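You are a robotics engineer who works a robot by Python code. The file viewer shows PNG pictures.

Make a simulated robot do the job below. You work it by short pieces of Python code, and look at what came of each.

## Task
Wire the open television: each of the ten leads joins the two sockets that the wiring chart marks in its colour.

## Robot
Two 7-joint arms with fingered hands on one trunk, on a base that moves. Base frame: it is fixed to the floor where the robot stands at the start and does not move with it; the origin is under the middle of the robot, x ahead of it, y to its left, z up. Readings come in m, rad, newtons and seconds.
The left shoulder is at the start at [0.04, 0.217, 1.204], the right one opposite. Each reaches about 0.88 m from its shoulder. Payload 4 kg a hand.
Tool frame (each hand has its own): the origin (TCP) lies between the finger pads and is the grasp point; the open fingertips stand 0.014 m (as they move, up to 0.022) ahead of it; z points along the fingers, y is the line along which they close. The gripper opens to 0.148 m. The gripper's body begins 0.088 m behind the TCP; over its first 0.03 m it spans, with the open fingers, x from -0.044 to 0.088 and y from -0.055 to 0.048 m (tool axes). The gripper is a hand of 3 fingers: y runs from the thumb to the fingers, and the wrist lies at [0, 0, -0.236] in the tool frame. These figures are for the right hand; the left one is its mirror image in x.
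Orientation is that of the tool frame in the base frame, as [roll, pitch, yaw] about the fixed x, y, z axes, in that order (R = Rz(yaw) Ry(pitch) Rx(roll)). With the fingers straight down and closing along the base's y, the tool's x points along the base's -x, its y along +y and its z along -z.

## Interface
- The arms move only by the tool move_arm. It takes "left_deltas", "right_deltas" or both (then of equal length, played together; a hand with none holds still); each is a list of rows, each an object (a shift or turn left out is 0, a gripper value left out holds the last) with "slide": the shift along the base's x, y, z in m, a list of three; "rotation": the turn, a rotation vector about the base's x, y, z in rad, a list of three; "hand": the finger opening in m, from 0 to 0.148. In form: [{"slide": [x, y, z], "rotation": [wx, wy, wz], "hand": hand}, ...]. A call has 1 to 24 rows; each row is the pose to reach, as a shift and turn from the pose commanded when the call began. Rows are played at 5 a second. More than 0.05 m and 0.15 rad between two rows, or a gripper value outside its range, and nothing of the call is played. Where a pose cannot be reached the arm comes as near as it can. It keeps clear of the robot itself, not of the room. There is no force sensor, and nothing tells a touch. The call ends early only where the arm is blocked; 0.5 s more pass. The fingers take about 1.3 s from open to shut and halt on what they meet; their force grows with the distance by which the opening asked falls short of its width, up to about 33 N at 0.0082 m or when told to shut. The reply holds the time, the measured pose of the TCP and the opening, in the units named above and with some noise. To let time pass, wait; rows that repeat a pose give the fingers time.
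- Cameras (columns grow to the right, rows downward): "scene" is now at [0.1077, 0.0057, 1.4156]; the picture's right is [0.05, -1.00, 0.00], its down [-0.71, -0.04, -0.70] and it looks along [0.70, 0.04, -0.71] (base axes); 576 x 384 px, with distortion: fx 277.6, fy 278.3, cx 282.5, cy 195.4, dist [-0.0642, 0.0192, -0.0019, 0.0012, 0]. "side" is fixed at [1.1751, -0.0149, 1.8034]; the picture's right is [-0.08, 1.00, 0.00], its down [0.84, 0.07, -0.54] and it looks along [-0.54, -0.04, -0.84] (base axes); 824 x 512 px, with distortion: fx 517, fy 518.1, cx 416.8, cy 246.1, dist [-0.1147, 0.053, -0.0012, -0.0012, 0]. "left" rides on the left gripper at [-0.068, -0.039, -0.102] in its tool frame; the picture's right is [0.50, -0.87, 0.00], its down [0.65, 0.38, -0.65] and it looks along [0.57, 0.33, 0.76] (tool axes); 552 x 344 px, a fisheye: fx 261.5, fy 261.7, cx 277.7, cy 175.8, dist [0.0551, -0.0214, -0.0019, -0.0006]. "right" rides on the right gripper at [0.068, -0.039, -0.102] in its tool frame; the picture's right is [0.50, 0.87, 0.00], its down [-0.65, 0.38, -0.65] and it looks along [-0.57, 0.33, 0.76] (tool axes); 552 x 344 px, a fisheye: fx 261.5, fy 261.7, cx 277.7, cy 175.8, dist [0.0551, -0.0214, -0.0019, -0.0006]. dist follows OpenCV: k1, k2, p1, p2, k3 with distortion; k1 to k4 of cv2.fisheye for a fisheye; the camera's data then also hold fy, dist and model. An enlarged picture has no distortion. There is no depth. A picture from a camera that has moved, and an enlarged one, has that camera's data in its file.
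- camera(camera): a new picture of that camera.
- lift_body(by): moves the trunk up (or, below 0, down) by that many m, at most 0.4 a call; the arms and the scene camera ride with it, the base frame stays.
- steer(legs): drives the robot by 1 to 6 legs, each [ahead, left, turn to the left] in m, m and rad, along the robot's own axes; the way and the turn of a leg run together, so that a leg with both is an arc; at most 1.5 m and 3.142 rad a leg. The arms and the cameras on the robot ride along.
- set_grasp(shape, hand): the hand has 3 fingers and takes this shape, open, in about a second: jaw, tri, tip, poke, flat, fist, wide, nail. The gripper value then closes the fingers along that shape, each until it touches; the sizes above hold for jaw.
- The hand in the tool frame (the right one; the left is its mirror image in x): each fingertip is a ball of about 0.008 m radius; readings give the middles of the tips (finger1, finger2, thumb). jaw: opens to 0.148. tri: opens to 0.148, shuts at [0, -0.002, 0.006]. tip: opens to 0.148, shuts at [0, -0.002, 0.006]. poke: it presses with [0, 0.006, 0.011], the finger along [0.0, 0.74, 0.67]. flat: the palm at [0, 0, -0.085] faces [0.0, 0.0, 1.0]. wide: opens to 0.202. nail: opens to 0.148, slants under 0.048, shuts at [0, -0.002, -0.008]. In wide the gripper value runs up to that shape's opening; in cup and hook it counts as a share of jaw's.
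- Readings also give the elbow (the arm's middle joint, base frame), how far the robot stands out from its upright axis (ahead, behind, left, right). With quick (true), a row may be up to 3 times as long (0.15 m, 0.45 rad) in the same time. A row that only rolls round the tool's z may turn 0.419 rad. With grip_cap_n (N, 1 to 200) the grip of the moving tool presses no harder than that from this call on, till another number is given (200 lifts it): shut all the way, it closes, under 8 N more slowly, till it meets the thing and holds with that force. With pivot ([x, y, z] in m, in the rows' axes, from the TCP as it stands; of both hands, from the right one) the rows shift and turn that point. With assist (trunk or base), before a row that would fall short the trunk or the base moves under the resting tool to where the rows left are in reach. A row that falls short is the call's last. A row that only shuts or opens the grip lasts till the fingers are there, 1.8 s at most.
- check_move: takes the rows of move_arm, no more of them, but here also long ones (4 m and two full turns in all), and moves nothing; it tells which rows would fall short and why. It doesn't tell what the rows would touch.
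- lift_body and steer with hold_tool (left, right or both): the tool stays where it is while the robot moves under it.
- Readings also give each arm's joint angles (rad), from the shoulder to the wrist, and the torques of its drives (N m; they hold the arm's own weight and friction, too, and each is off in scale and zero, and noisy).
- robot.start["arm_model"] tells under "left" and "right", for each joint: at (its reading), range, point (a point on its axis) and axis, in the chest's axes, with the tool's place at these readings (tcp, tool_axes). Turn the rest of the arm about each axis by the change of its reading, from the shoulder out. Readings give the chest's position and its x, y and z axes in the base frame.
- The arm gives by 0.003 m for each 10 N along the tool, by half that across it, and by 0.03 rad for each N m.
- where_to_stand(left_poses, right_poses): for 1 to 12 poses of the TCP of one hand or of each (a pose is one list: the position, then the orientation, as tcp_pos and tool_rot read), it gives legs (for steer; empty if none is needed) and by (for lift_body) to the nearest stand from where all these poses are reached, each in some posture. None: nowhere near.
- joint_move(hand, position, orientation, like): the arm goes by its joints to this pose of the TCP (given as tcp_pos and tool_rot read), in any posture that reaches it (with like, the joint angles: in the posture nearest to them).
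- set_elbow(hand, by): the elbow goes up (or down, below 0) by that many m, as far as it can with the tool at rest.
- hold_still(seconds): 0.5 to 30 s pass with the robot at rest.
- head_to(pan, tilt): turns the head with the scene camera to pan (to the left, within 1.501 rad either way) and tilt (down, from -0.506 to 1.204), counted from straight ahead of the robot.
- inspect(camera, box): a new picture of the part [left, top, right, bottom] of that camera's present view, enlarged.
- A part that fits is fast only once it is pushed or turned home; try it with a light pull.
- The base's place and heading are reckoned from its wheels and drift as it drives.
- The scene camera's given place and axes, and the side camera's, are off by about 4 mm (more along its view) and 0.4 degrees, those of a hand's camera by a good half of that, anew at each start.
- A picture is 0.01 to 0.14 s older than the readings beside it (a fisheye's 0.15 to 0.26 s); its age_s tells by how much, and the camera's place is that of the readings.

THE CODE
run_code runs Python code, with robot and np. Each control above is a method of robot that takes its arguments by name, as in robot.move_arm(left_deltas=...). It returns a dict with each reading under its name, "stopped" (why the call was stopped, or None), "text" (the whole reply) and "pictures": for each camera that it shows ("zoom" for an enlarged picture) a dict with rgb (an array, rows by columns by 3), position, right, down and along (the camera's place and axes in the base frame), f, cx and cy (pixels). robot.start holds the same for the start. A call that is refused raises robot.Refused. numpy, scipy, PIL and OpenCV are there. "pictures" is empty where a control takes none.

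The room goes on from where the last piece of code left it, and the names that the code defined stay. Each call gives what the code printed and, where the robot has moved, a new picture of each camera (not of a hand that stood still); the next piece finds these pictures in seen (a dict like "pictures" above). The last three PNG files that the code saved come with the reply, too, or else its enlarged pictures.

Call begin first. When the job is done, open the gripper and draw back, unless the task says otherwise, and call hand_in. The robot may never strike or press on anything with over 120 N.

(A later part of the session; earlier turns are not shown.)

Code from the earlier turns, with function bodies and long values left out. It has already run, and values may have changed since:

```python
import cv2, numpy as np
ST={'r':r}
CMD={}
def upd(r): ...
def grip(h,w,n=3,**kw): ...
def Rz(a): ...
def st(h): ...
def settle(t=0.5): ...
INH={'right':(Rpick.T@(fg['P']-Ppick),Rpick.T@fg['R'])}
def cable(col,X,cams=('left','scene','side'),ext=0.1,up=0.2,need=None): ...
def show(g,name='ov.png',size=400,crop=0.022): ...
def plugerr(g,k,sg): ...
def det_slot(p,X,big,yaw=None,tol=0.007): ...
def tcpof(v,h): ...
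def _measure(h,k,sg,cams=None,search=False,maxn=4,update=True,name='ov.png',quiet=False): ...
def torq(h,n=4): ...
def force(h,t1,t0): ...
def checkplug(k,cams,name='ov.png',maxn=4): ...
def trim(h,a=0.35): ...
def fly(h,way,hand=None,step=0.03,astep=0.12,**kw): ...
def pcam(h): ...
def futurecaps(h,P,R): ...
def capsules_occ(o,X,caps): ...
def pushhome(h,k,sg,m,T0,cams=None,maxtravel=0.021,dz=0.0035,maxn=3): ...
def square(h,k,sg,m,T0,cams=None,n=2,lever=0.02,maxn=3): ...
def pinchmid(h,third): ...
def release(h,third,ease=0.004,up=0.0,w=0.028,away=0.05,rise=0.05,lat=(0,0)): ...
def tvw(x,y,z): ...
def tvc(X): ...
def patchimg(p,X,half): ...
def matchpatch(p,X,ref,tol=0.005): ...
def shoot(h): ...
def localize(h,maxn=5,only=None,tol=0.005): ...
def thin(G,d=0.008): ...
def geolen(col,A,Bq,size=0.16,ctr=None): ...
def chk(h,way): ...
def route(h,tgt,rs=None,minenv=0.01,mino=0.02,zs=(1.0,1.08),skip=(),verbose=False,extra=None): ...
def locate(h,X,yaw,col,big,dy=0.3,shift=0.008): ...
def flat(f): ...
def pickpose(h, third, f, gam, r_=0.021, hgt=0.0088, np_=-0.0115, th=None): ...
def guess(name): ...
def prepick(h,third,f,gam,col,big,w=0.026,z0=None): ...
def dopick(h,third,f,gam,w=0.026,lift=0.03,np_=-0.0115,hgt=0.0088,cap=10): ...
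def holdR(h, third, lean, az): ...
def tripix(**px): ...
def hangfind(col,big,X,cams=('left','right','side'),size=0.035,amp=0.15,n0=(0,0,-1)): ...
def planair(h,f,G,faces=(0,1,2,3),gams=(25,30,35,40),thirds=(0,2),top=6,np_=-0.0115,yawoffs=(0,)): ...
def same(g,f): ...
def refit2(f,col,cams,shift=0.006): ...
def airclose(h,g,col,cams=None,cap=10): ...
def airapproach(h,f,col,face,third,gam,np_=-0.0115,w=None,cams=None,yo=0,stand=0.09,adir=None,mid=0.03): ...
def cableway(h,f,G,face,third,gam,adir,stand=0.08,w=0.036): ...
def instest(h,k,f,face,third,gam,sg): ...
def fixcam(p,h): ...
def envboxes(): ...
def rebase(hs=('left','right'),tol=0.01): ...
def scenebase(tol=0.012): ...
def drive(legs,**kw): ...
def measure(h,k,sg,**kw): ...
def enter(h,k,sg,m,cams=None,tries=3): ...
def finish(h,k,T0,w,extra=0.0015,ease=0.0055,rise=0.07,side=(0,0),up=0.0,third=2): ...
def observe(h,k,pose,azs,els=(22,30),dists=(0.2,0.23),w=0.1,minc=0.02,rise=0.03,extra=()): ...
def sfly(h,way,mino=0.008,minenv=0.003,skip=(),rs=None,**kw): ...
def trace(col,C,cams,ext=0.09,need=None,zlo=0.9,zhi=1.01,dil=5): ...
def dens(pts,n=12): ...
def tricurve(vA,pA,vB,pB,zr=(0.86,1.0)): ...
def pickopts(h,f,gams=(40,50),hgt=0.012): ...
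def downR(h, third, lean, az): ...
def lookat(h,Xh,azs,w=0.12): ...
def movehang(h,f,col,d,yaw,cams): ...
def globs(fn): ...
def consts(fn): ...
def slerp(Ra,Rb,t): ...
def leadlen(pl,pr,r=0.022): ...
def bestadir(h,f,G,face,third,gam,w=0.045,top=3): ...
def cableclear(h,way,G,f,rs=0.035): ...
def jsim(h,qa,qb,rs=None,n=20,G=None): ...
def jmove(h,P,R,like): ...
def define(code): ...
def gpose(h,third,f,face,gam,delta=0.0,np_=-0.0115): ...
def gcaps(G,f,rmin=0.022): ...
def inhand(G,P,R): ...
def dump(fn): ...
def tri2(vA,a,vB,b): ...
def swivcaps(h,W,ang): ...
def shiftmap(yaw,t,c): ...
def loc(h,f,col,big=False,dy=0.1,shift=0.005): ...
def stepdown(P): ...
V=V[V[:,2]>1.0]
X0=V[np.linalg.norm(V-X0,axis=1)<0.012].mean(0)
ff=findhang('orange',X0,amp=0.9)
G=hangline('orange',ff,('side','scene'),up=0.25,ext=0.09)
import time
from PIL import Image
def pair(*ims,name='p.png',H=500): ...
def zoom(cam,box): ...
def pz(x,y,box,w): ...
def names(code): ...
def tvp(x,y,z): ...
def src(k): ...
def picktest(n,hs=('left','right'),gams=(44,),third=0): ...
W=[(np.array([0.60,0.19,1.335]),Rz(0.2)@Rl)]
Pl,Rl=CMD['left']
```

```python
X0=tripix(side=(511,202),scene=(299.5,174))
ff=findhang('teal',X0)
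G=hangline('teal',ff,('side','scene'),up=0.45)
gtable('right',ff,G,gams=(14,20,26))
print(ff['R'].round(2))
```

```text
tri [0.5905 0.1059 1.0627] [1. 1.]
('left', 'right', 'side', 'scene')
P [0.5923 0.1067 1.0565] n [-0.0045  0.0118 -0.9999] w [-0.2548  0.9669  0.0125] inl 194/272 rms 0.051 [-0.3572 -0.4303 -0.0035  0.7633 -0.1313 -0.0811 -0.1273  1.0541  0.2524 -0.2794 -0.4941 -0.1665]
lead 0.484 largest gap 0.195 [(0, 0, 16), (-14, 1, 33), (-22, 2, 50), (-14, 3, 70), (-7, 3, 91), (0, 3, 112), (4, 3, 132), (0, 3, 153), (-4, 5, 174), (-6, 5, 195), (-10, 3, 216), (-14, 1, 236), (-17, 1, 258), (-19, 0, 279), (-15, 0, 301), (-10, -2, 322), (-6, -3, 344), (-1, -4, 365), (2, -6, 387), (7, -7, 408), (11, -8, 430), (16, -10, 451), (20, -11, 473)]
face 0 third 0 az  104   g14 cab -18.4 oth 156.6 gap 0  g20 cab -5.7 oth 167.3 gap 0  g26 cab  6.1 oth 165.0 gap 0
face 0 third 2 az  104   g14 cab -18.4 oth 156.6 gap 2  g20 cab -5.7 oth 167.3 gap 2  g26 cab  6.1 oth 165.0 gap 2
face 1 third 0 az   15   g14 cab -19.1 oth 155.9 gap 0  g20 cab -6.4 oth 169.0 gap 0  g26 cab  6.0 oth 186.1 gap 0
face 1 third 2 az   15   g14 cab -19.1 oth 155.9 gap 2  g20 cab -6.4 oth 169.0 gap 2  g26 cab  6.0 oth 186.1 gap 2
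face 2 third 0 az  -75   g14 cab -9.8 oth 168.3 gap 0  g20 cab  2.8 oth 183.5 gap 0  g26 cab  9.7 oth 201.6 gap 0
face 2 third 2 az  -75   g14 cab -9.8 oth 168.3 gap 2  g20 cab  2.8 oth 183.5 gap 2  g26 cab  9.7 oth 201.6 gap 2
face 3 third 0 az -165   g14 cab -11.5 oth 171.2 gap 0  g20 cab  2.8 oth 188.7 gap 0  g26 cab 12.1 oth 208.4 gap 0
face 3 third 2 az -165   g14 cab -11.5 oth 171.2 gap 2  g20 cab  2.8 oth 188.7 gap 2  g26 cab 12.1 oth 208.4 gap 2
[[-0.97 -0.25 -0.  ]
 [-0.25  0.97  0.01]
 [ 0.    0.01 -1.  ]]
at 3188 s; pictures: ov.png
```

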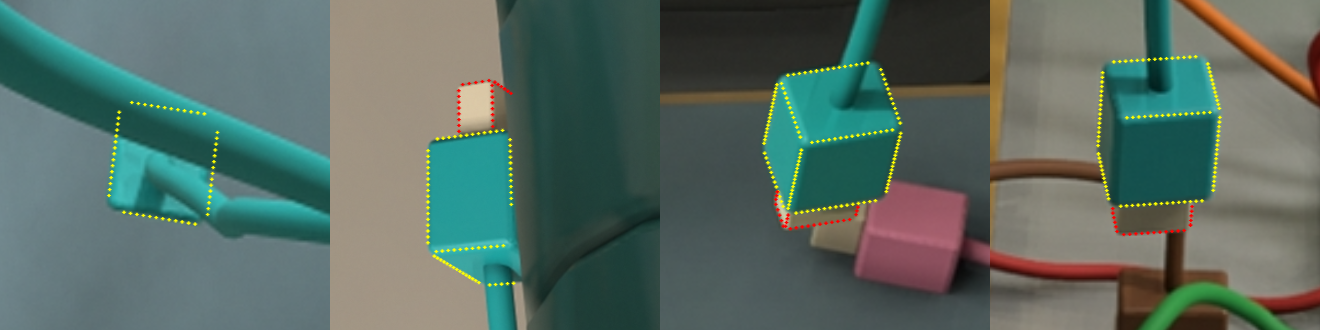

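```python
looptab('right','teal1',-175,gams=(14,18,22,26),thirds=(0,))
looptab('right','teal1',4,gams=(14,18,22),thirds=(0,2))
looptab('left','teal2',94,gams=(14,22,28),thirds=(0,2))
looptab('left','teal2',-175,gams=(14,22,28),thirds=(0,2))
V=np.asarray(cable('teal',ff['P'],cams=('side','right'),ext=0.06,up=0.3));V=(V-ff['P'])*1000
for z in range(20,300,30):
    s=V[(abs(V[:,2]-z)<5)]
    if len(s): print(z,len(s),np.median(s,axis=0).round(),s.std(0).round())
```

```text
right teal1 -175 third 0 g 14 (0.0024, 'plug_purple1') {'purple': 10} (array([ 1.4,  0.4, -1.5,  1.3,  1.8, -1.6, -0.7]), 0.83, (0.1371, 'chart'))
right teal1 -175 third 0 g 18 (0.0027, 'plug_purple1') {'purple': 8} (array([ 1.4,  0.5, -1.4,  1.4,  1.6, -1.7, -0.7]), 0.86, (0.1455, 'chart'))
right teal1 -175 third 0 g 22 (0.0029, 'plug_purple1') {'purple': 5} (array([ 1.3,  0.5, -1.4,  1.4,  1.5, -1.7, -0.6]), 0.88, (0.1532, 'chart'))
right teal1 -175 third 0 g 26 (0.003, 'plug_purple1') {'purple': 2} (array([ 1.8,  0.4, -2.2,  1.5,  1.6, -1. , -0.5]), 0.34, (0.1604, 'chart'))
right teal1 4 third 0 g 14 (0.0024, 'plug_purple1') {'purple': 4} None
right teal1 4 third 0 g 18 (0.0027, 'plug_purple1') {'purple': 6} None
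right teal1 4 third 0 g 22 (0.0029, 'plug_purple1') {'purple': 8} None
right teal1 4 third 2 g 14 (0.0024, 'plug_purple1') {'purple': 4} None
right teal1 4 third 2 g 18 (0.0027, 'plug_purple1') {'purple': 6} None
right teal1 4 third 2 g 22 (0.0029, 'plug_purple1') {'purple': 8} None
left teal2 94 third 0 g 14 (0.0234, 'plate') {} (array([ 1.4,  0.6, -1.4,  1.2, -2.1,  1.7, -0.4]), 0.76, (0.196, 'teal2'))
left teal2 94 third 0 g 22 (0.0233, 'plate') {} (array([ 1.3,  0.6, -1.3,  1.2, -2. ,  1.7, -0.5]), 0.84, (0.1944, 'teal2'))
left teal2 94 third 0 g 28 (0.0215, 'frame') {} (array([ 1.2,  0.6, -1.2,  1.2, -2. ,  1.7, -0.6]), 0.9, (0.1831, 'table'))
left teal2 94 third 2 g 14 (0.0234, 'plate') {} (array([ 1.5,  0.6, -1.7,  1.2, -1.8,  1.5,  1.7]), 0.86, (0.196, 'teal2'))
left teal2 94 third 2 g 22 (0.0233, 'plate') {} (array([ 1.5,  0.6, -1.6,  1.2, -1.7,  1.5,  1.7]), 0.93, (0.1944, 'teal2'))
left teal2 94 third 2 g 28 (0.0215, 'frame') {} (array([ 1.2,  0.6, -1.1,  1.2, -2. ,  1.7,  1.5]), 0.85, (0.1763, 'table'))
left teal2 -175 third 0 g 14 (0.018, 'spkL') {} (array([ 1.5,  0.6, -1.7,  1.6, -2.3,  1.6,  1.6]), 0.55, (0.1962, 'teal2'))
left teal2 -175 third 0 g 22 (0.0179, 'spkL') {} (array([ 1.8,  0.5, -2.2,  1.7, -2.1,  1. ,  2.1]), 0.32, (0.1948, 'teal2'))
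left teal2 -175 third 0 g 28 (0.0179, 'spkL') {} (array([ 1.8,  0.6, -2.2,  1.8, -2.4,  1.1,  2.3]), 0.36, (0.1937, 'teal2'))
left teal2 -175 third 2 g 14 (0.018, 'spkL') {} (array([ 1.6,  0.6, -1.9,  1.6, -2.1,  1.4, -2.5]), 0.55, (0.1962, 'teal2'))
left teal2 -175 third 2 g 22 (0.0179, 'spkL') {} (array([ 1.7,  0.6, -2. ,  1.7, -2.3,  1.3, -2.2]), 0.57, (0.1949, 'teal2'))
left teal2 -175 third 2 g 28 (0.0179, 'spkL') {} (array([ 1.7,  0.6, -2. ,  1.8, -2.4,  1.2, -2.1]), 0.42, (0.1936, 'teal2'))
Traceback (most recent call last):
  File "code471", line 5, in <module>
    V=np.asarray(cable('teal',ff['P'],cams=('side','right'),ext=0.06,up=0.3));V=(V-ff['P'])*1000
                 ~~~~~^^^^^^^^^^^^^^^^^^^^^^^^^^^^^^^^^^^^^^^^^^^^^^^^^^^^^^
  File "code40", line 21, in cable
    vv=[view(c,X+[0,0,up*0.4],max(ext,up*0.6)) for c in cams]
        ~~~~^^^^^^^^^^^^^^^^^^^^^^^^^^^^^^^^^^
  File "code40", line 15, in view
    z=_view(h,X,size)
Refused: -5 is not a number from 0 to 344
at 3188 s; pictures: 7227_zoom.png
```

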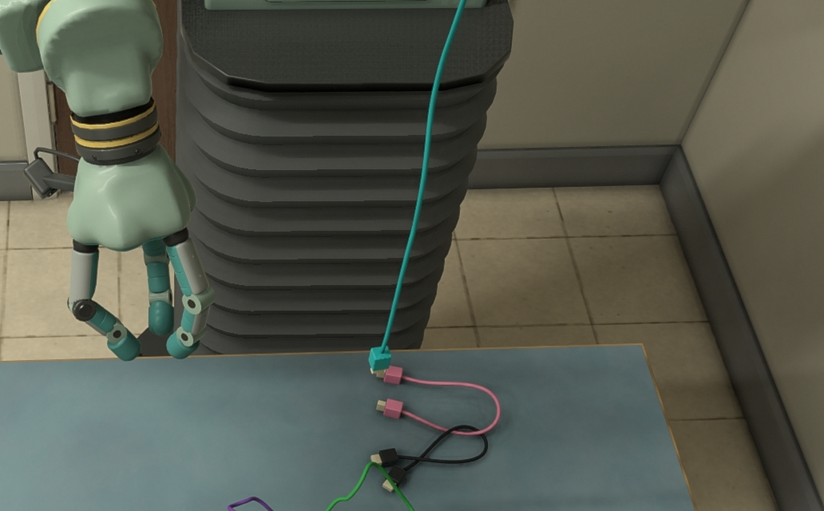

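```python
for k in ('tostand','grab'): src(k)
b0=ff['P']-0.017*ff['R'][:,2];b1=np.array([0.595,0.112,1.48])
G=b0+(b1-b0)*np.linspace(0,1,40)[:,None]
gtable('right',ff,G,gams=(18,21,24),faces=(3,),thirds=(0,))
d=mkd('right',ff,G,3,0,22)
print(armok('right',[d['so'],d['pose']]))
```

```text
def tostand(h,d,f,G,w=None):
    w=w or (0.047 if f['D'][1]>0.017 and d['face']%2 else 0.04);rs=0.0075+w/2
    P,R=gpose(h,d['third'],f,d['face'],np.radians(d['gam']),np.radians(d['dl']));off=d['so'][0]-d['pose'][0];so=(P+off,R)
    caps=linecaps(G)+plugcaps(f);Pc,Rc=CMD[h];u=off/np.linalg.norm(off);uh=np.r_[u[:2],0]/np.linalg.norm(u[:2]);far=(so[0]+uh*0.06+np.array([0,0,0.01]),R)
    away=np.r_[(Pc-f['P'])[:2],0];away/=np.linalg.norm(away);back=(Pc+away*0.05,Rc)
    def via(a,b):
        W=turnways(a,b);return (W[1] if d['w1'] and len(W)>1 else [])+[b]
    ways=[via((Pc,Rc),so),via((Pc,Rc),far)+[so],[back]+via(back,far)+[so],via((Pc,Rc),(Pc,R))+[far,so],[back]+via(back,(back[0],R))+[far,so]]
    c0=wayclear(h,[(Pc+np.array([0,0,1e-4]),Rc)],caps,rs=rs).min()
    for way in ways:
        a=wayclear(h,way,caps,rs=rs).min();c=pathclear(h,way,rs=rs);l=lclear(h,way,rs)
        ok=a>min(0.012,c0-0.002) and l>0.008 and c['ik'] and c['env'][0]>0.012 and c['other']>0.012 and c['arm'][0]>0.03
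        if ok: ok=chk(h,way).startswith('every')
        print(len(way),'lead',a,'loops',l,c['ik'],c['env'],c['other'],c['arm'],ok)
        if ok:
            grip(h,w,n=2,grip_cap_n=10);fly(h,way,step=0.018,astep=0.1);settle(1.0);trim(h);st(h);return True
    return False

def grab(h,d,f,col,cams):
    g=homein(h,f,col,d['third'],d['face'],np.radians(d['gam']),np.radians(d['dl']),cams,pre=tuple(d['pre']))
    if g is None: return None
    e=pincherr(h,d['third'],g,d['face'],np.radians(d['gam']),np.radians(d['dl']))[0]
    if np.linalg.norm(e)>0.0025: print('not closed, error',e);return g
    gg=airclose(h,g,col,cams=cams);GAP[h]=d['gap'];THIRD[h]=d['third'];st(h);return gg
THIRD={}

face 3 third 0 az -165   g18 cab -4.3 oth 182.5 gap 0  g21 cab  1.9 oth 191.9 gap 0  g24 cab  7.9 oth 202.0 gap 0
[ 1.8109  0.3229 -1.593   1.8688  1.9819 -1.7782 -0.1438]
at 3188 s; pictures: none, as the robot has not moved
```

```python
d=mkd('right',ff,G,3,0,23)
gg=airgrab('right',d,'teal',moved=True)
```

```text
('left', 'right', 'side', 'scene')
P [0.5923 0.1067 1.0565] n [-0.0049  0.0125 -0.9999] w [-0.255   0.9669  0.0133] inl 192/271 rms 0.049 [-0.3 -0.4 -0.   0.7 -0.1 -0.  -0.2  1.   0.2 -0.3 -0.5 -0.2]
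1 lead 0.032 loops 0.128 True (0.1831, 'plug_purple2') 0.1984 (0.3192, 'chartbk') True
right tcp [0.5236, 0.0885, 1.0751] q [1.894, 0.365, -1.618, 2.14, 2.004, -1.775, 0.087] elbow [0.4726, -0.2137, 1.3145] w 0.0386 tips r [0.0287 0.0272 0.0287]
('left', 'right', 'side')
P [0.5896 0.1052 1.0547] n [ 0.0011  0.0019 -1.    ] w [-0.2598  0.9657  0.0016] inl 95/150 rms 0.050 [ 0.2 -0.5  0.   0.3 -1.  -0.8 -0.6  1.5  0.7]
P [0.5904 0.105  1.0574] n [ 0.0037  0.0009 -1.    ] w [-0.2532  0.9674 -0.    ] inl 108/163 rms 0.053 [-0.4018 -1.2222 -0.0369  0.2161 -0.1462 -0.0182  0.1858  1.3679  0.0573]
('left', 'right', 'side')
P [0.5898 0.1047 1.0551] n [-0.0001  0.0018 -1.    ] w [-0.2522  0.9677  0.0018] inl 93/150 rms 0.055 [ 0.2 -1.  -0.   0.3 -0.9 -0.8 -0.5  1.9  0.8]
P [0.5903 0.1053 1.0573] n [-0.0015  0.0024 -1.    ] w [-0.258   0.9661  0.0027] inl 105/165 rms 0.052 [-0.5772 -0.6849  0.0067  0.3941 -0.3566 -0.0072  0.1828  1.0412  0.0015]
poor fit
at 3196 s; pictures: scene, right, side, ov.png
```

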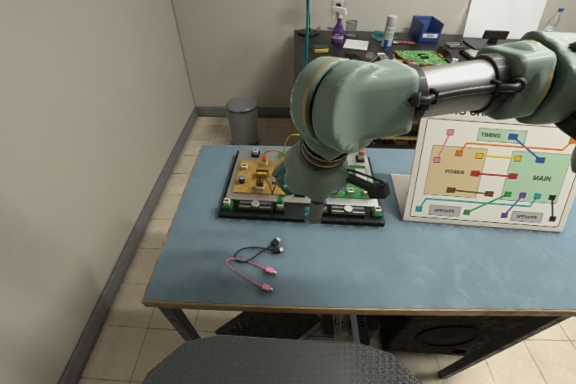

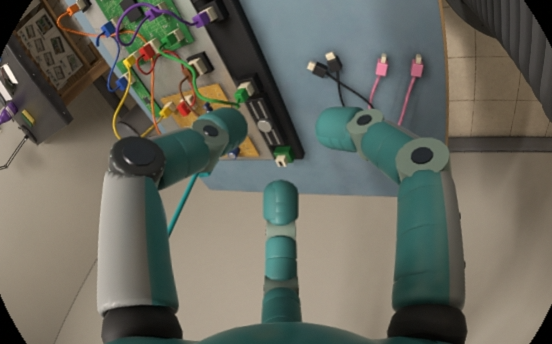

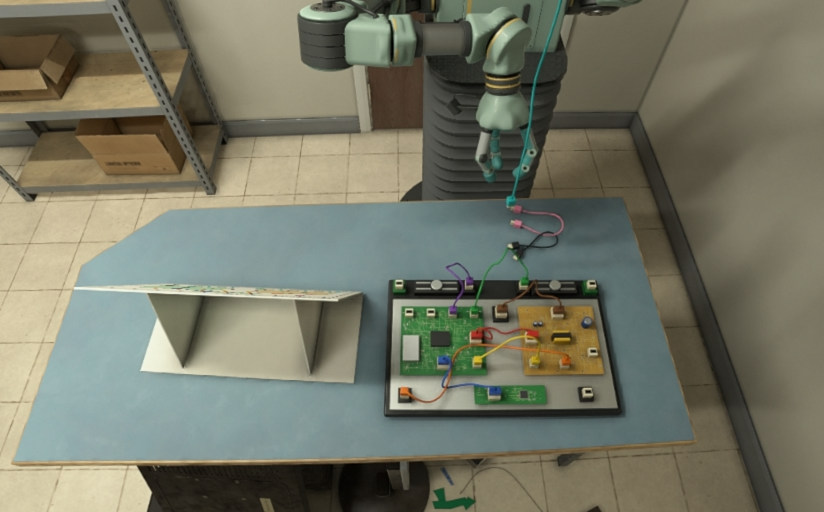

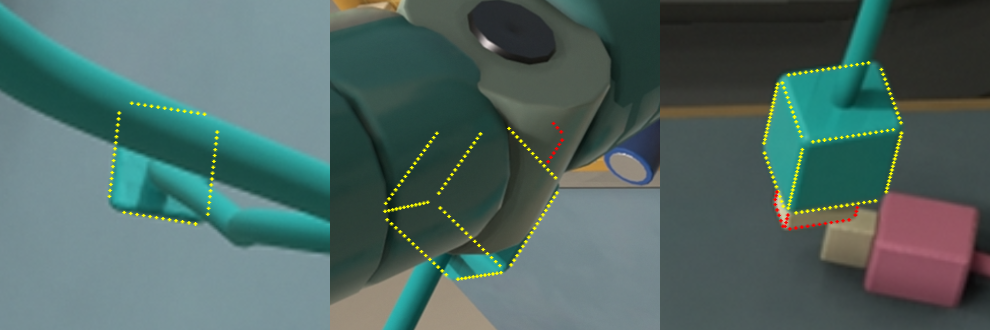

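```python
src('homein')
gg=grab('right',d,ff,'teal',('right','side'))
```

```text
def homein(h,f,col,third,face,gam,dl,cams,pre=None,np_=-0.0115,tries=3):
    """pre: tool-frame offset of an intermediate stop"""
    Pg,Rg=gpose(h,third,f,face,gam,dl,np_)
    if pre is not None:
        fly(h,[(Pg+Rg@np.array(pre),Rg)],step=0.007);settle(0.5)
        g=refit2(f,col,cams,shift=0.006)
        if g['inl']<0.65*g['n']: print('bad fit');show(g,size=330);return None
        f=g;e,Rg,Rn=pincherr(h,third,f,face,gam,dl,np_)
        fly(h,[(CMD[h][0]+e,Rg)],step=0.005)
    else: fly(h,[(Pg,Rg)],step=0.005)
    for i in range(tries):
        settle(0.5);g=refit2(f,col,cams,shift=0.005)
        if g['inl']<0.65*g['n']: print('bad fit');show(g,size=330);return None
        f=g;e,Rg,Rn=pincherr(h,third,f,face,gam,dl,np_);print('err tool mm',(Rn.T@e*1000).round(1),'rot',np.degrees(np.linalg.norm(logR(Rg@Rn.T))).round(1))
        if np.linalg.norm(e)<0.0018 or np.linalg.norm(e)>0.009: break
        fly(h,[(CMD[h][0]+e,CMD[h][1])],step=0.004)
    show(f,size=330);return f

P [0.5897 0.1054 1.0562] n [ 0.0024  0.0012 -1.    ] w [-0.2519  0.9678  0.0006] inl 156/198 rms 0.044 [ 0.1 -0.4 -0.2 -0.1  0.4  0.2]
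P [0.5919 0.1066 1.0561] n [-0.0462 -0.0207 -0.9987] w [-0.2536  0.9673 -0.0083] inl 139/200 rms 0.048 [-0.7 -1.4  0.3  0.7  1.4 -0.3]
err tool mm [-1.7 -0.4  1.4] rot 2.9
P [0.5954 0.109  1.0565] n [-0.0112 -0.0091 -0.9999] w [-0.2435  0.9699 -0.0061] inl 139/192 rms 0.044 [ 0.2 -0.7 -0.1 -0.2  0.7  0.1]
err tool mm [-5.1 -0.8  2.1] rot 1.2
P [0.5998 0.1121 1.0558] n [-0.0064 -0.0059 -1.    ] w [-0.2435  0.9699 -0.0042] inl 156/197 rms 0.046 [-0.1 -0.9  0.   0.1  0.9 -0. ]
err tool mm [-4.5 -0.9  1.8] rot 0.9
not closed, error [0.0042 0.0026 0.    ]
at 3206 s; pictures: scene, right, side, ov.png
```

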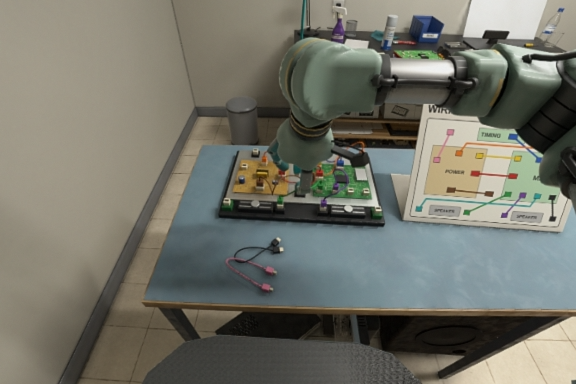

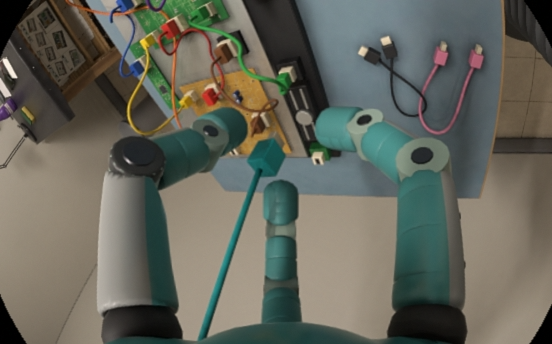

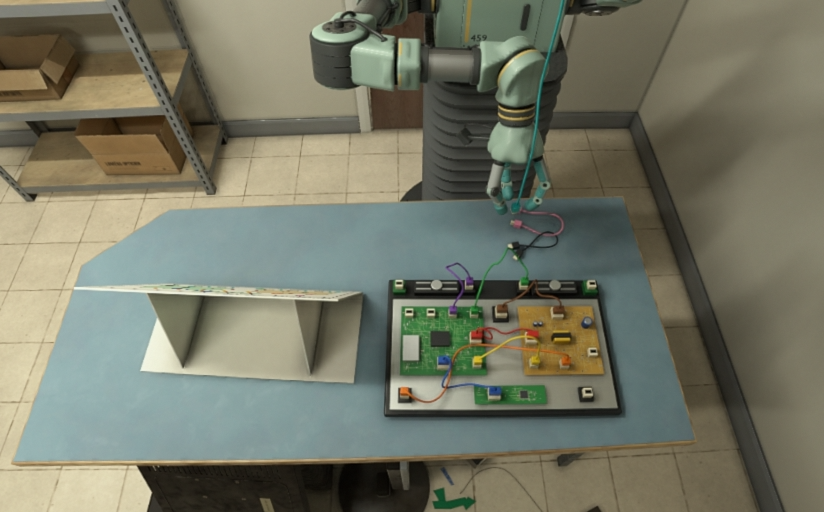

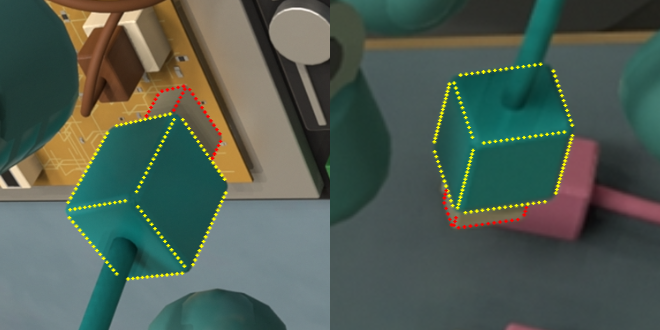

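```python
ff=gg
e,Rg,Rn=pincherr('right',0,ff,3,np.radians(25.5),0)
P,R=CMD['right'];c=ff['P']-0.0115*ff['R'][:,2];Q=Rg@R.T
fly('right',[(c+Q@(P-c),Rg)],step=0.003,astep=0.012);settle(2.0)
g2=refit2(ff,'teal',('right','side'),shift=0.008)
e,Rg,Rn=pincherr('right',0,g2,3,np.radians(25.5),0);print((Rn.T@e*1000).round(1),np.linalg.norm(e));show(g2,size=330)
```

```text
P [0.6001 0.1171 1.0551] n [-0.0025 -0.0032 -1.    ] w [-0.2443  0.9697 -0.0025] inl 165/206 rms 0.043 [ 0.5 -0.3 -0.3 -0.5  0.3  0.3]
[-3.4  2.7  0.4] 0.00433676879776125
at 3210 s; pictures: scene, side, ov.png
```

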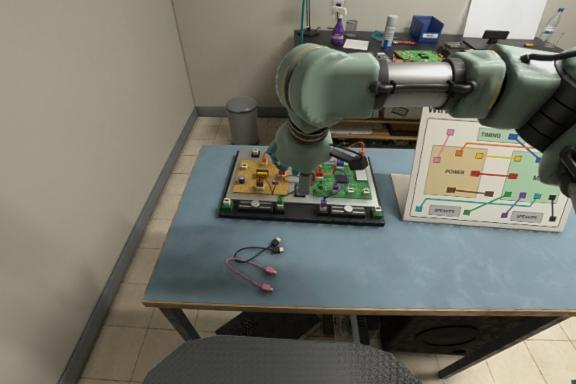

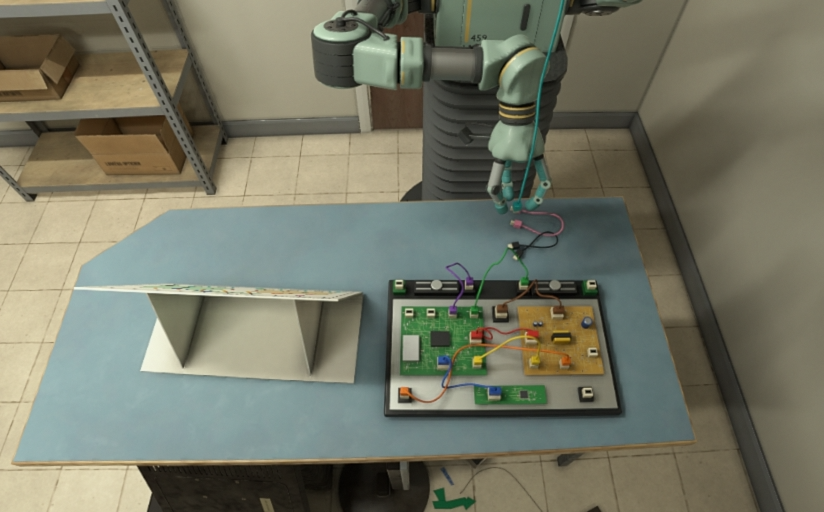

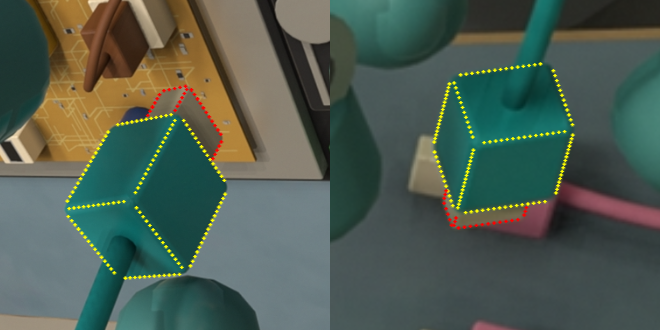

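```python
pair(zrgb('side',[460,30,600,220]),zrgb('right',[150,200,350,344]),zrgb('left',[250,130,480,300]),H=600)
P,R=CMD['right'];gd=R@gapdir('right',0);print(gd.round(2),R[:,2].round(2),np.round(ST['r']['right_joint angles'],2))
```

```text
[0.88 0.22 0.42] [ 0.41  0.1  -0.91] [ 1.82  0.31 -1.61  1.9   1.92 -1.78 -0.09]
at 3210 s; pictures: none, as the robot has not moved
```

View p.png

```text
The path p.png is not an absolute path, it should start with `/`. Maybe you meant /p.png?
```

```python
pair(zrgb('side',[460,30,600,220]),zrgb('right',[150,200,350,344]),zrgb('left',[250,130,480,300]),H=600,name='q.png')
```

```text
at 3210 s; pictures: none, as the robot has not moved
```

```python
import os
print(os.getcwd(),[(f,os.path.getsize(f),time.time()-os.path.getmtime(f)) for f in os.listdir('.') if f.endswith('.png') and not f[0].isdigit()][:20],len(os.listdir('.')))
print(pair,Image)
a=zrgb('side',[460,30,600,220]);print(a.shape)
```

```text
/workdir/runs/start0 [('r.png', 248901, 11494.638661146164), ('rz.png', 396999, 11497.118688821793), ('a.png', 505410, 5203.478697538376), ('lh.png', 543122, 15929.314713478088), ('ov2.png', 308487, 16783.230719566345), ('lz.png', 396035, 11495.85873556137), ('c.png', 467233, 5736.790749549866), ('sc.png', 297347, 12046.518763303757), ('p.png', 1294381, 31.64277672767639), ('now2.png', 262974, 16609.930784463882), ('blank.png', 69, 10751.578946590424), ('now0.png', 283236, 16610.250853538513), ('k.png', 717835, 10842.686867237091), ('purple1.png', 176949, 1526.2908806800842), ('now1.png', 505521, 16610.026888132095), ('q.png', 1294298, 13.886902093887329), ('shapes.png', 1540409, 21194.486916065216), ('ov.png', 223244, 49.766929626464844), ('green1.png', 173458, 1534.0669481754303), ('b.png', 431867, 5297.430955171585)]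 27
(511, 824, 3)
at 3210 s; pictures: 7297_zoom.png
```

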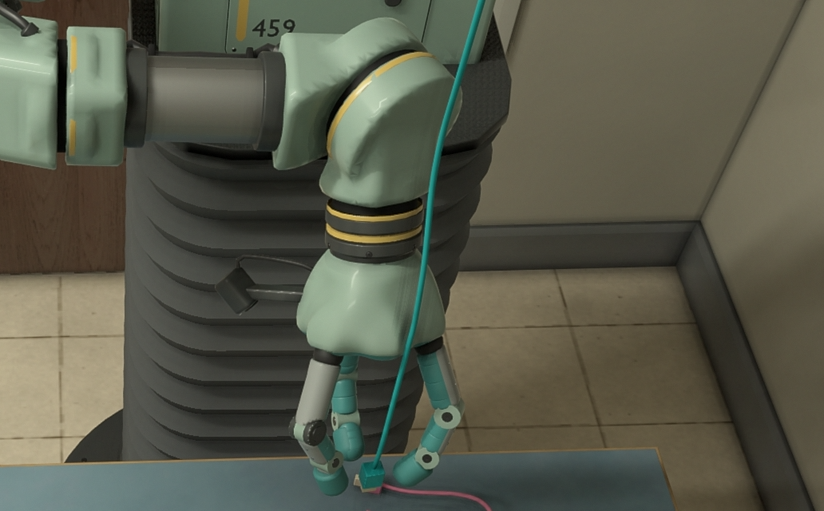

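```python
def pair(*ims,name='p.png',H=500):
    H=min(H,int(1900/sum(i.shape[1]/i.shape[0] for i in ims)))
    ims=[cv2.resize(i,(int(i.shape[1]*H/i.shape[0]),H),interpolation=cv2.INTER_AREA) for i in ims];Image.fromarray(np.hstack(ims)).save(name)
define('''
def latfix(h,third,f,face,gam,col,cams,n=2):
    gd=gapdir(h,third)
    for i in range(n+1):
        f=refit2(f,col,cams,shift=0.006);e,Rg,Rn=pincherr(h,third,f,face,np.radians(gam),0)
        u=Rn@gd;nn=f['R'][:,2];u=u-nn*(u@nn);u/=np.linalg.norm(u);eg=e@u;el=e-eg*u;print('gapward %.1f rest'%(eg*1000),(el*1000).round(1))
        if i==n or np.linalg.norm(el)<0.0015: break
        fly(h,[(CMD[h][0]+el,CMD[h][1])],step=0.003);settle(1.5)
    show(f,size=330);return f,eg,el
''')
g2,eg,el=latfix('right',0,g2,3,25.5,'teal',('right','side'))
```

```text
P [0.6001 0.1171 1.0551] n [-0.0018 -0.0028 -1.    ] w [-0.2442  0.9697 -0.0023] inl 166/207 rms 0.043 [ 0.4 -0.3 -0.4 -0.4  0.3  0.4]
gapward 1.7 rest [-1.   3.9  0.2]
P [0.5999 0.1201 1.0568] n [-0.0047 -0.0026 -1.    ] w [-0.2427  0.9701 -0.0014] inl 165/206 rms 0.042 [ 0.1 -0.5 -0.  -0.1  0.5  0. ]
gapward 1.7 rest [-1.   3.9  0.2]
P [0.5978 0.1241 1.056 ] n [-0.     -0.0025 -1.    ] w [-0.2395  0.9709 -0.0024] inl 165/204 rms 0.049 [ 0.2 -0.6 -0.2 -0.2  0.6  0.2]
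gapward 1.5 rest [-1.   4.1  0.1]
at 3216 s; pictures: scene, right, side, ov.png
```

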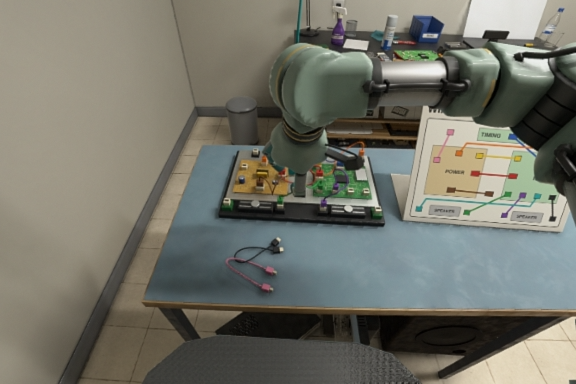

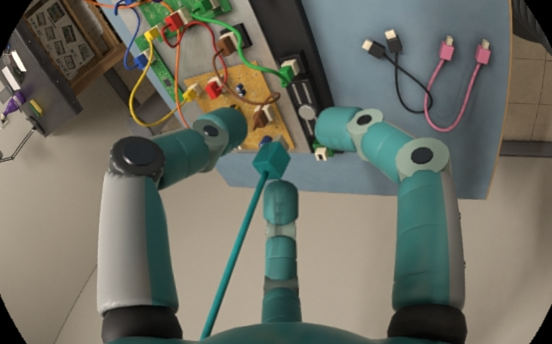

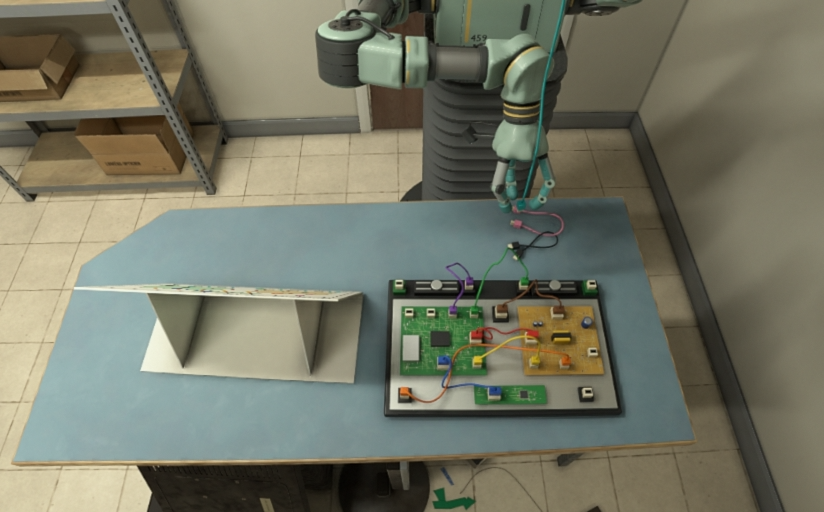

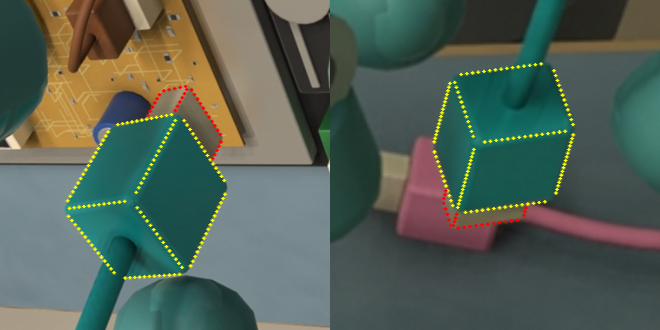

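```python
P,R=CMD['right'];c=g2['P']+np.array([0,0,0.105]);ax=np.cross([0,0,-1.],el);ang=np.linalg.norm(el)/0.095;ax/=np.linalg.norm(ax)
Q=cv2.Rodrigues(ax*ang)[0]
fly('right',[(c+Q@(P-c),Q@R)],step=0.002,astep=0.012);settle(1.5)
g2,eg,el=latfix('right',0,g2,3,25.5,'teal',('right','side'),n=0)
if np.linalg.norm(el)<0.0025 and eg<0.0025:
    gg=airclose('right',g2,'teal',cams=('right','side'));GAP['right']=0;THIRD['right']=0;st('right')
```

```text
P [0.5989 0.1227 1.057 ] n [-0.0018 -0.004  -1.    ] w [-0.2369  0.9715 -0.0034] inl 159/200 rms 0.051 [ 0.1 -1.  -0.  -0.1  1.   0. ]
gapward 2.0 rest [ 0.1 -0.4  0.3]
0.0081
P [0.5974 0.1272 1.0562] n [ 0.0996  0.0201 -0.9948] w [-0.1983  0.9801 -0.0001] inl 71/114 rms 0.052 [ 0.3034 -0.5526 -0.4551 -0.3956  0.7258  0.4251]
z in plug [-0.33  0.05  0.94] tips [[10.7, -6.7, -10.5], [1.5, 10.2, -12.5], [0.5, -15.2, -11.3]]
right tcp [0.5892, 0.1189, 1.0706] q [1.808, 0.307, -1.593, 1.894, 1.904, -1.751, -0.091] elbow [0.4861, -0.1941, 1.2857] w 0.0078 tips r [0.0041 0.0168 0.0113]
at 3222 s; pictures: scene, right, side, ov.png
```

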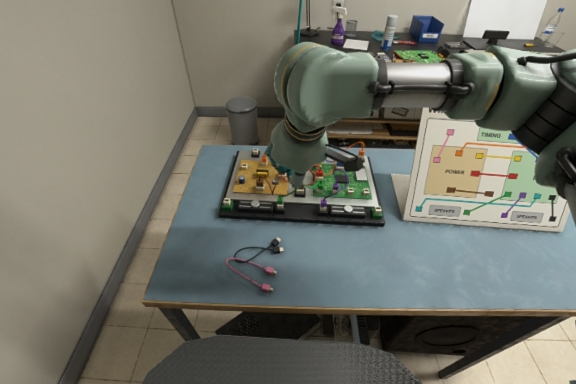

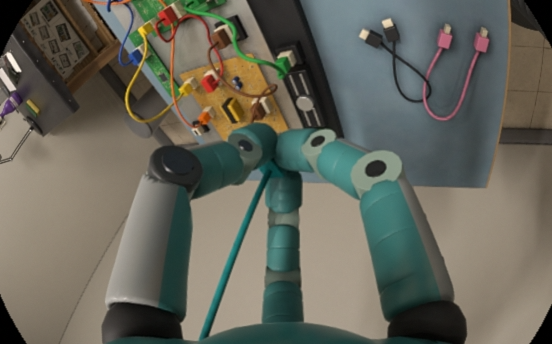

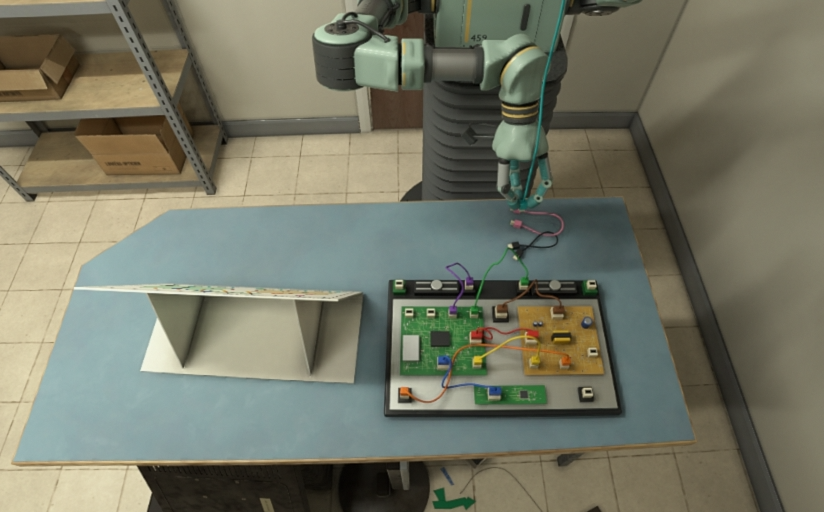

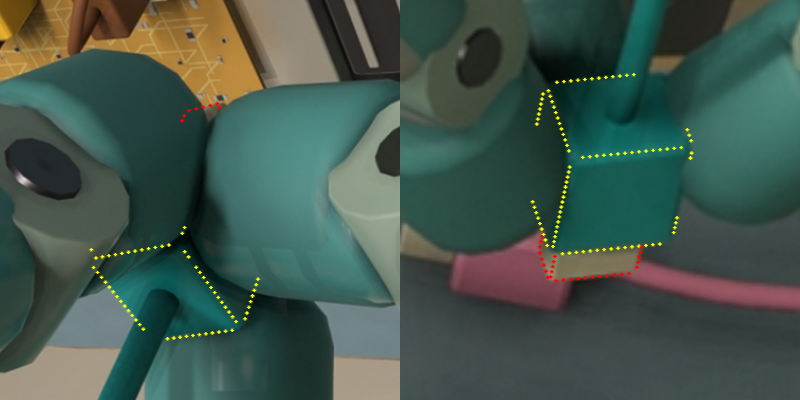

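```python
grip('right',0.0,n=2,grip_cap_n=7)
Rus=[holdR('left',0,np.radians(76),np.radians(az)) for az in (100,115,130,85)]
Ws=swaplong('right',np.array([0.62,0.03,1.52]),np.array([0.615,0.10,1.12]),Rus)
for W in Ws[:1]:
    print([ (h,W[h][-1][0],W[h][-1][1][:,2].round(2)) for h in W],leadlen(W['left'][-1],W['right'][-1]),leadlen(CMD['left'],CMD['right']))
```

```text
right [(128, [2.3, 0.7, -1.4, 1.4, 2.3, -1.2, 1.2], 16), (148, [2.3, 0.7, -1.4, 1.4, 2.4, -1.2, 1.5], 15)]
left [(-132, [1.0, 0.5, -0.7, 1.7, -1.7, 1.2, 0.0], 0), (-125, [1.1, 0.4, -0.8, 1.3, -1.5, 1.5, -0.4], 3)]
[415, 375, 341, 313, 282, 263, 262, 248, 247, 259, 254, 263, 285, 308, 343, 389] [65, 67, 72, 80, 93, 108, 123, 134, 141, 141, 131, 117, 101, 82, 63, 46]
[('right', array([0.62, 0.03, 1.52]), array([ 0.54,  0.77, -0.34])), ('left', array([0.615, 0.1  , 1.12 ]), array([ 0.17, -0.96, -0.24]))] 0.40692741528301124 0.46789587596946935
at 3223 s; pictures: scene, side
```

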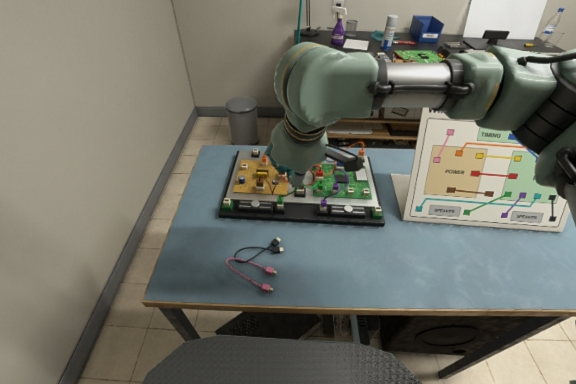

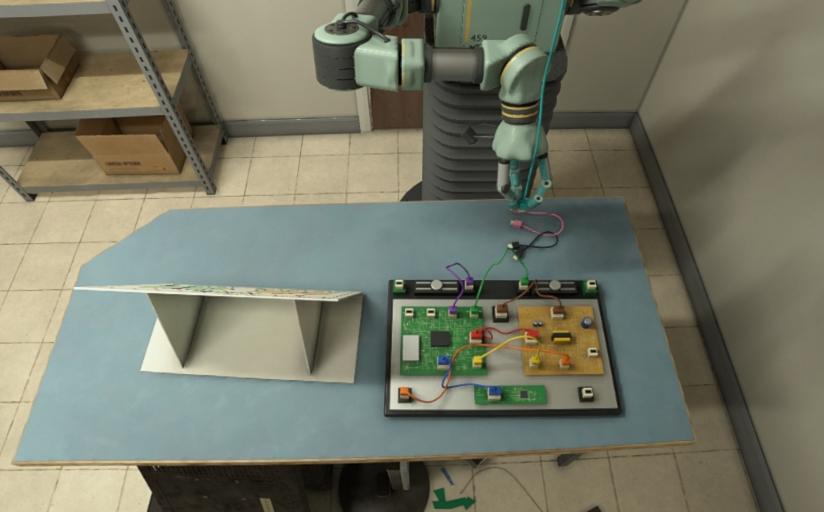

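```python
print(run2(Ws,step=0.010,astep=0.06))
pair(zrgb('side',[380,0,680,260]),zrgb('scene',[150,0,420,260]),H=600)
```

```text
{'env': (0.1655, 'plug_green2'), 'hands': 0.1637, 'dist': 0.446, 'arm': (0.1093, 'table'), 'body': 0.241, 'ikleft': True, 'ikright': True, 'L': 0.506, 'th': 142, 'loops': 0.095}
left tcp [0.6144, 0.1005, 1.1195] q [1.009, 0.475, -0.682, 1.686, -1.67, 1.239, 0.066] elbow [0.3727, 0.4679, 1.0409] w 0.0 tips r [0.0075 0.0071 0.0074]
right tcp [0.6207, 0.0286, 1.5185] q [2.3, 0.656, -1.337, 1.389, 2.321, -1.26, 1.185] elbow [0.3781, -0.3188, 1.4092] w 0.0091 tips r [0.0043 0.0168 0.0113]
True
at 3238 s; pictures: scene, right, left, side, p.png
```

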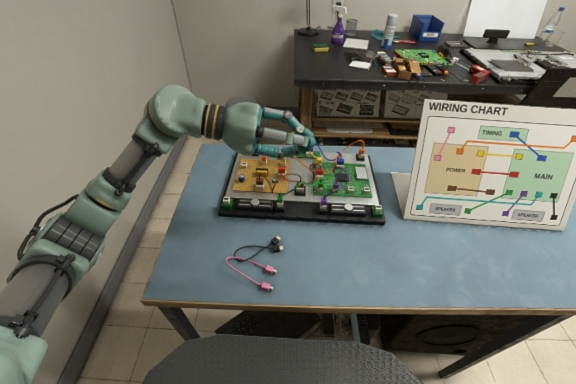

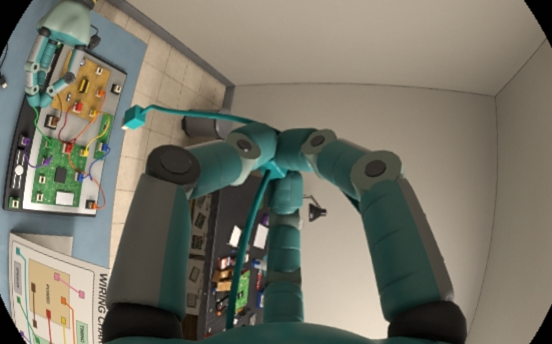

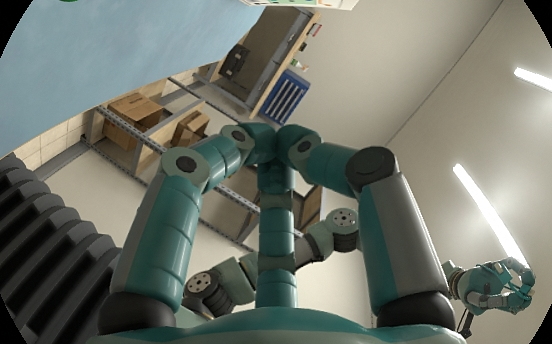

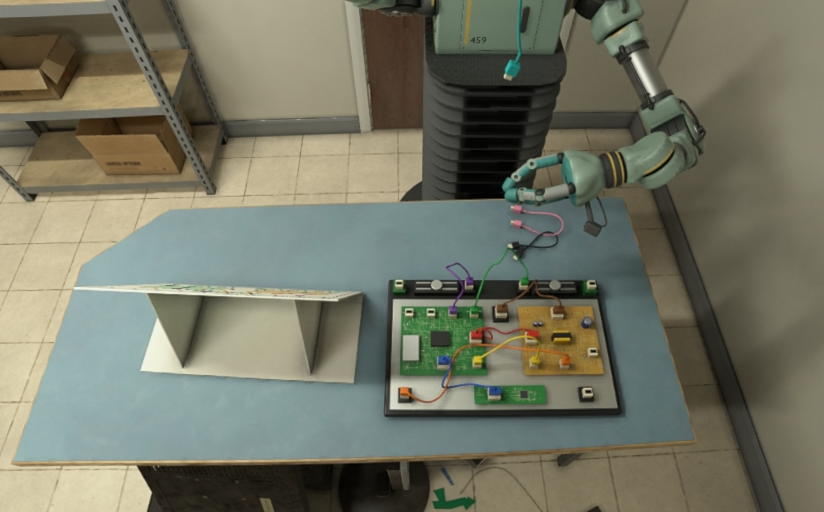

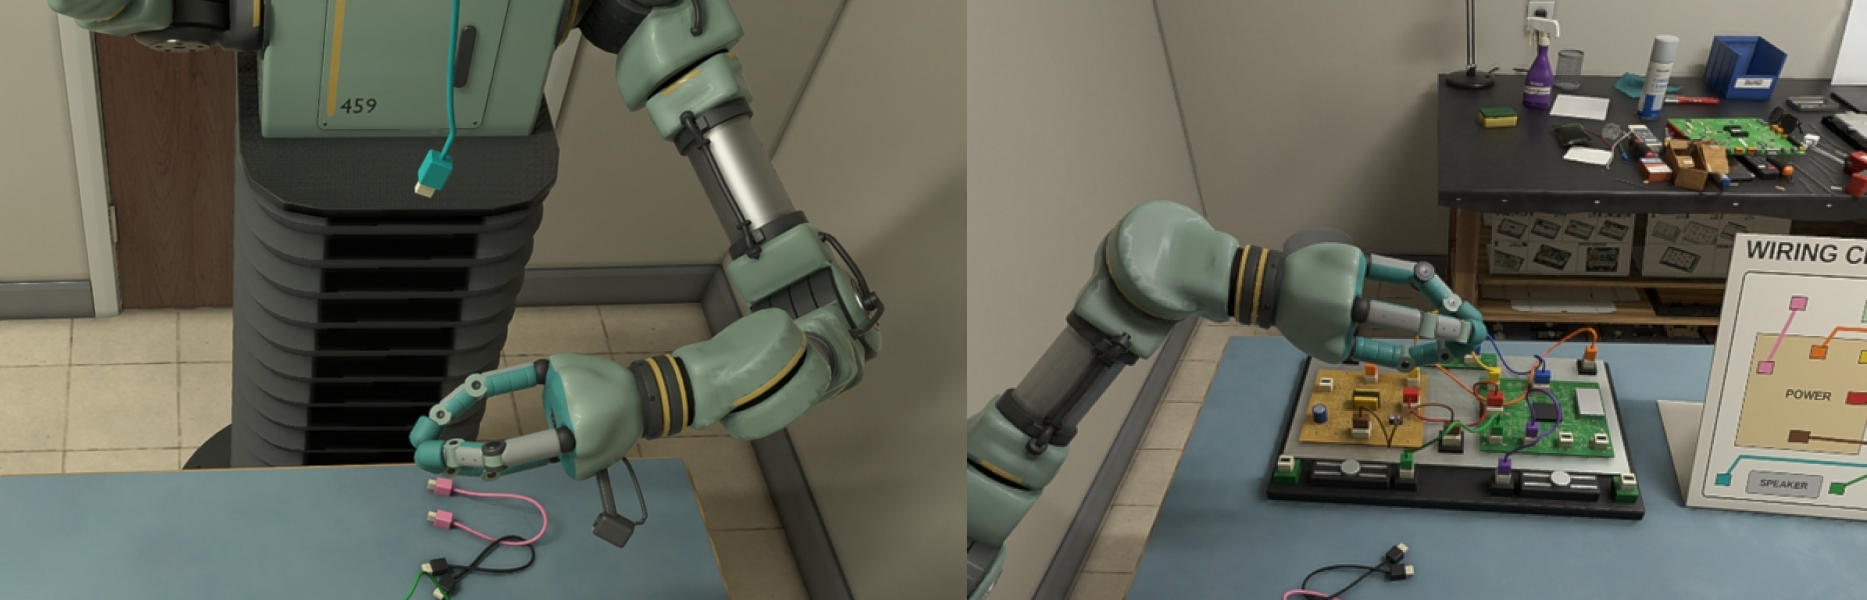

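```python
INH.pop('left',None);GAP.pop('left',None)
print({k:v for k,v in ST['r'].items() if 'head' in k or 'pan' in k})
r=robot.head_to(pan=-0.1,tilt=0.0);upd(r)
pair(zrgb('scene',[180,60,480,300]),zrgb('left',[420,220,552,344]),H=600)
```

```text
{'robot x, y, heading': [0.0726, 0.0712, 0.091], 'head pan, tilt': [0.052, 0.791]}
at 3239 s; pictures: scene, side, p.png
```

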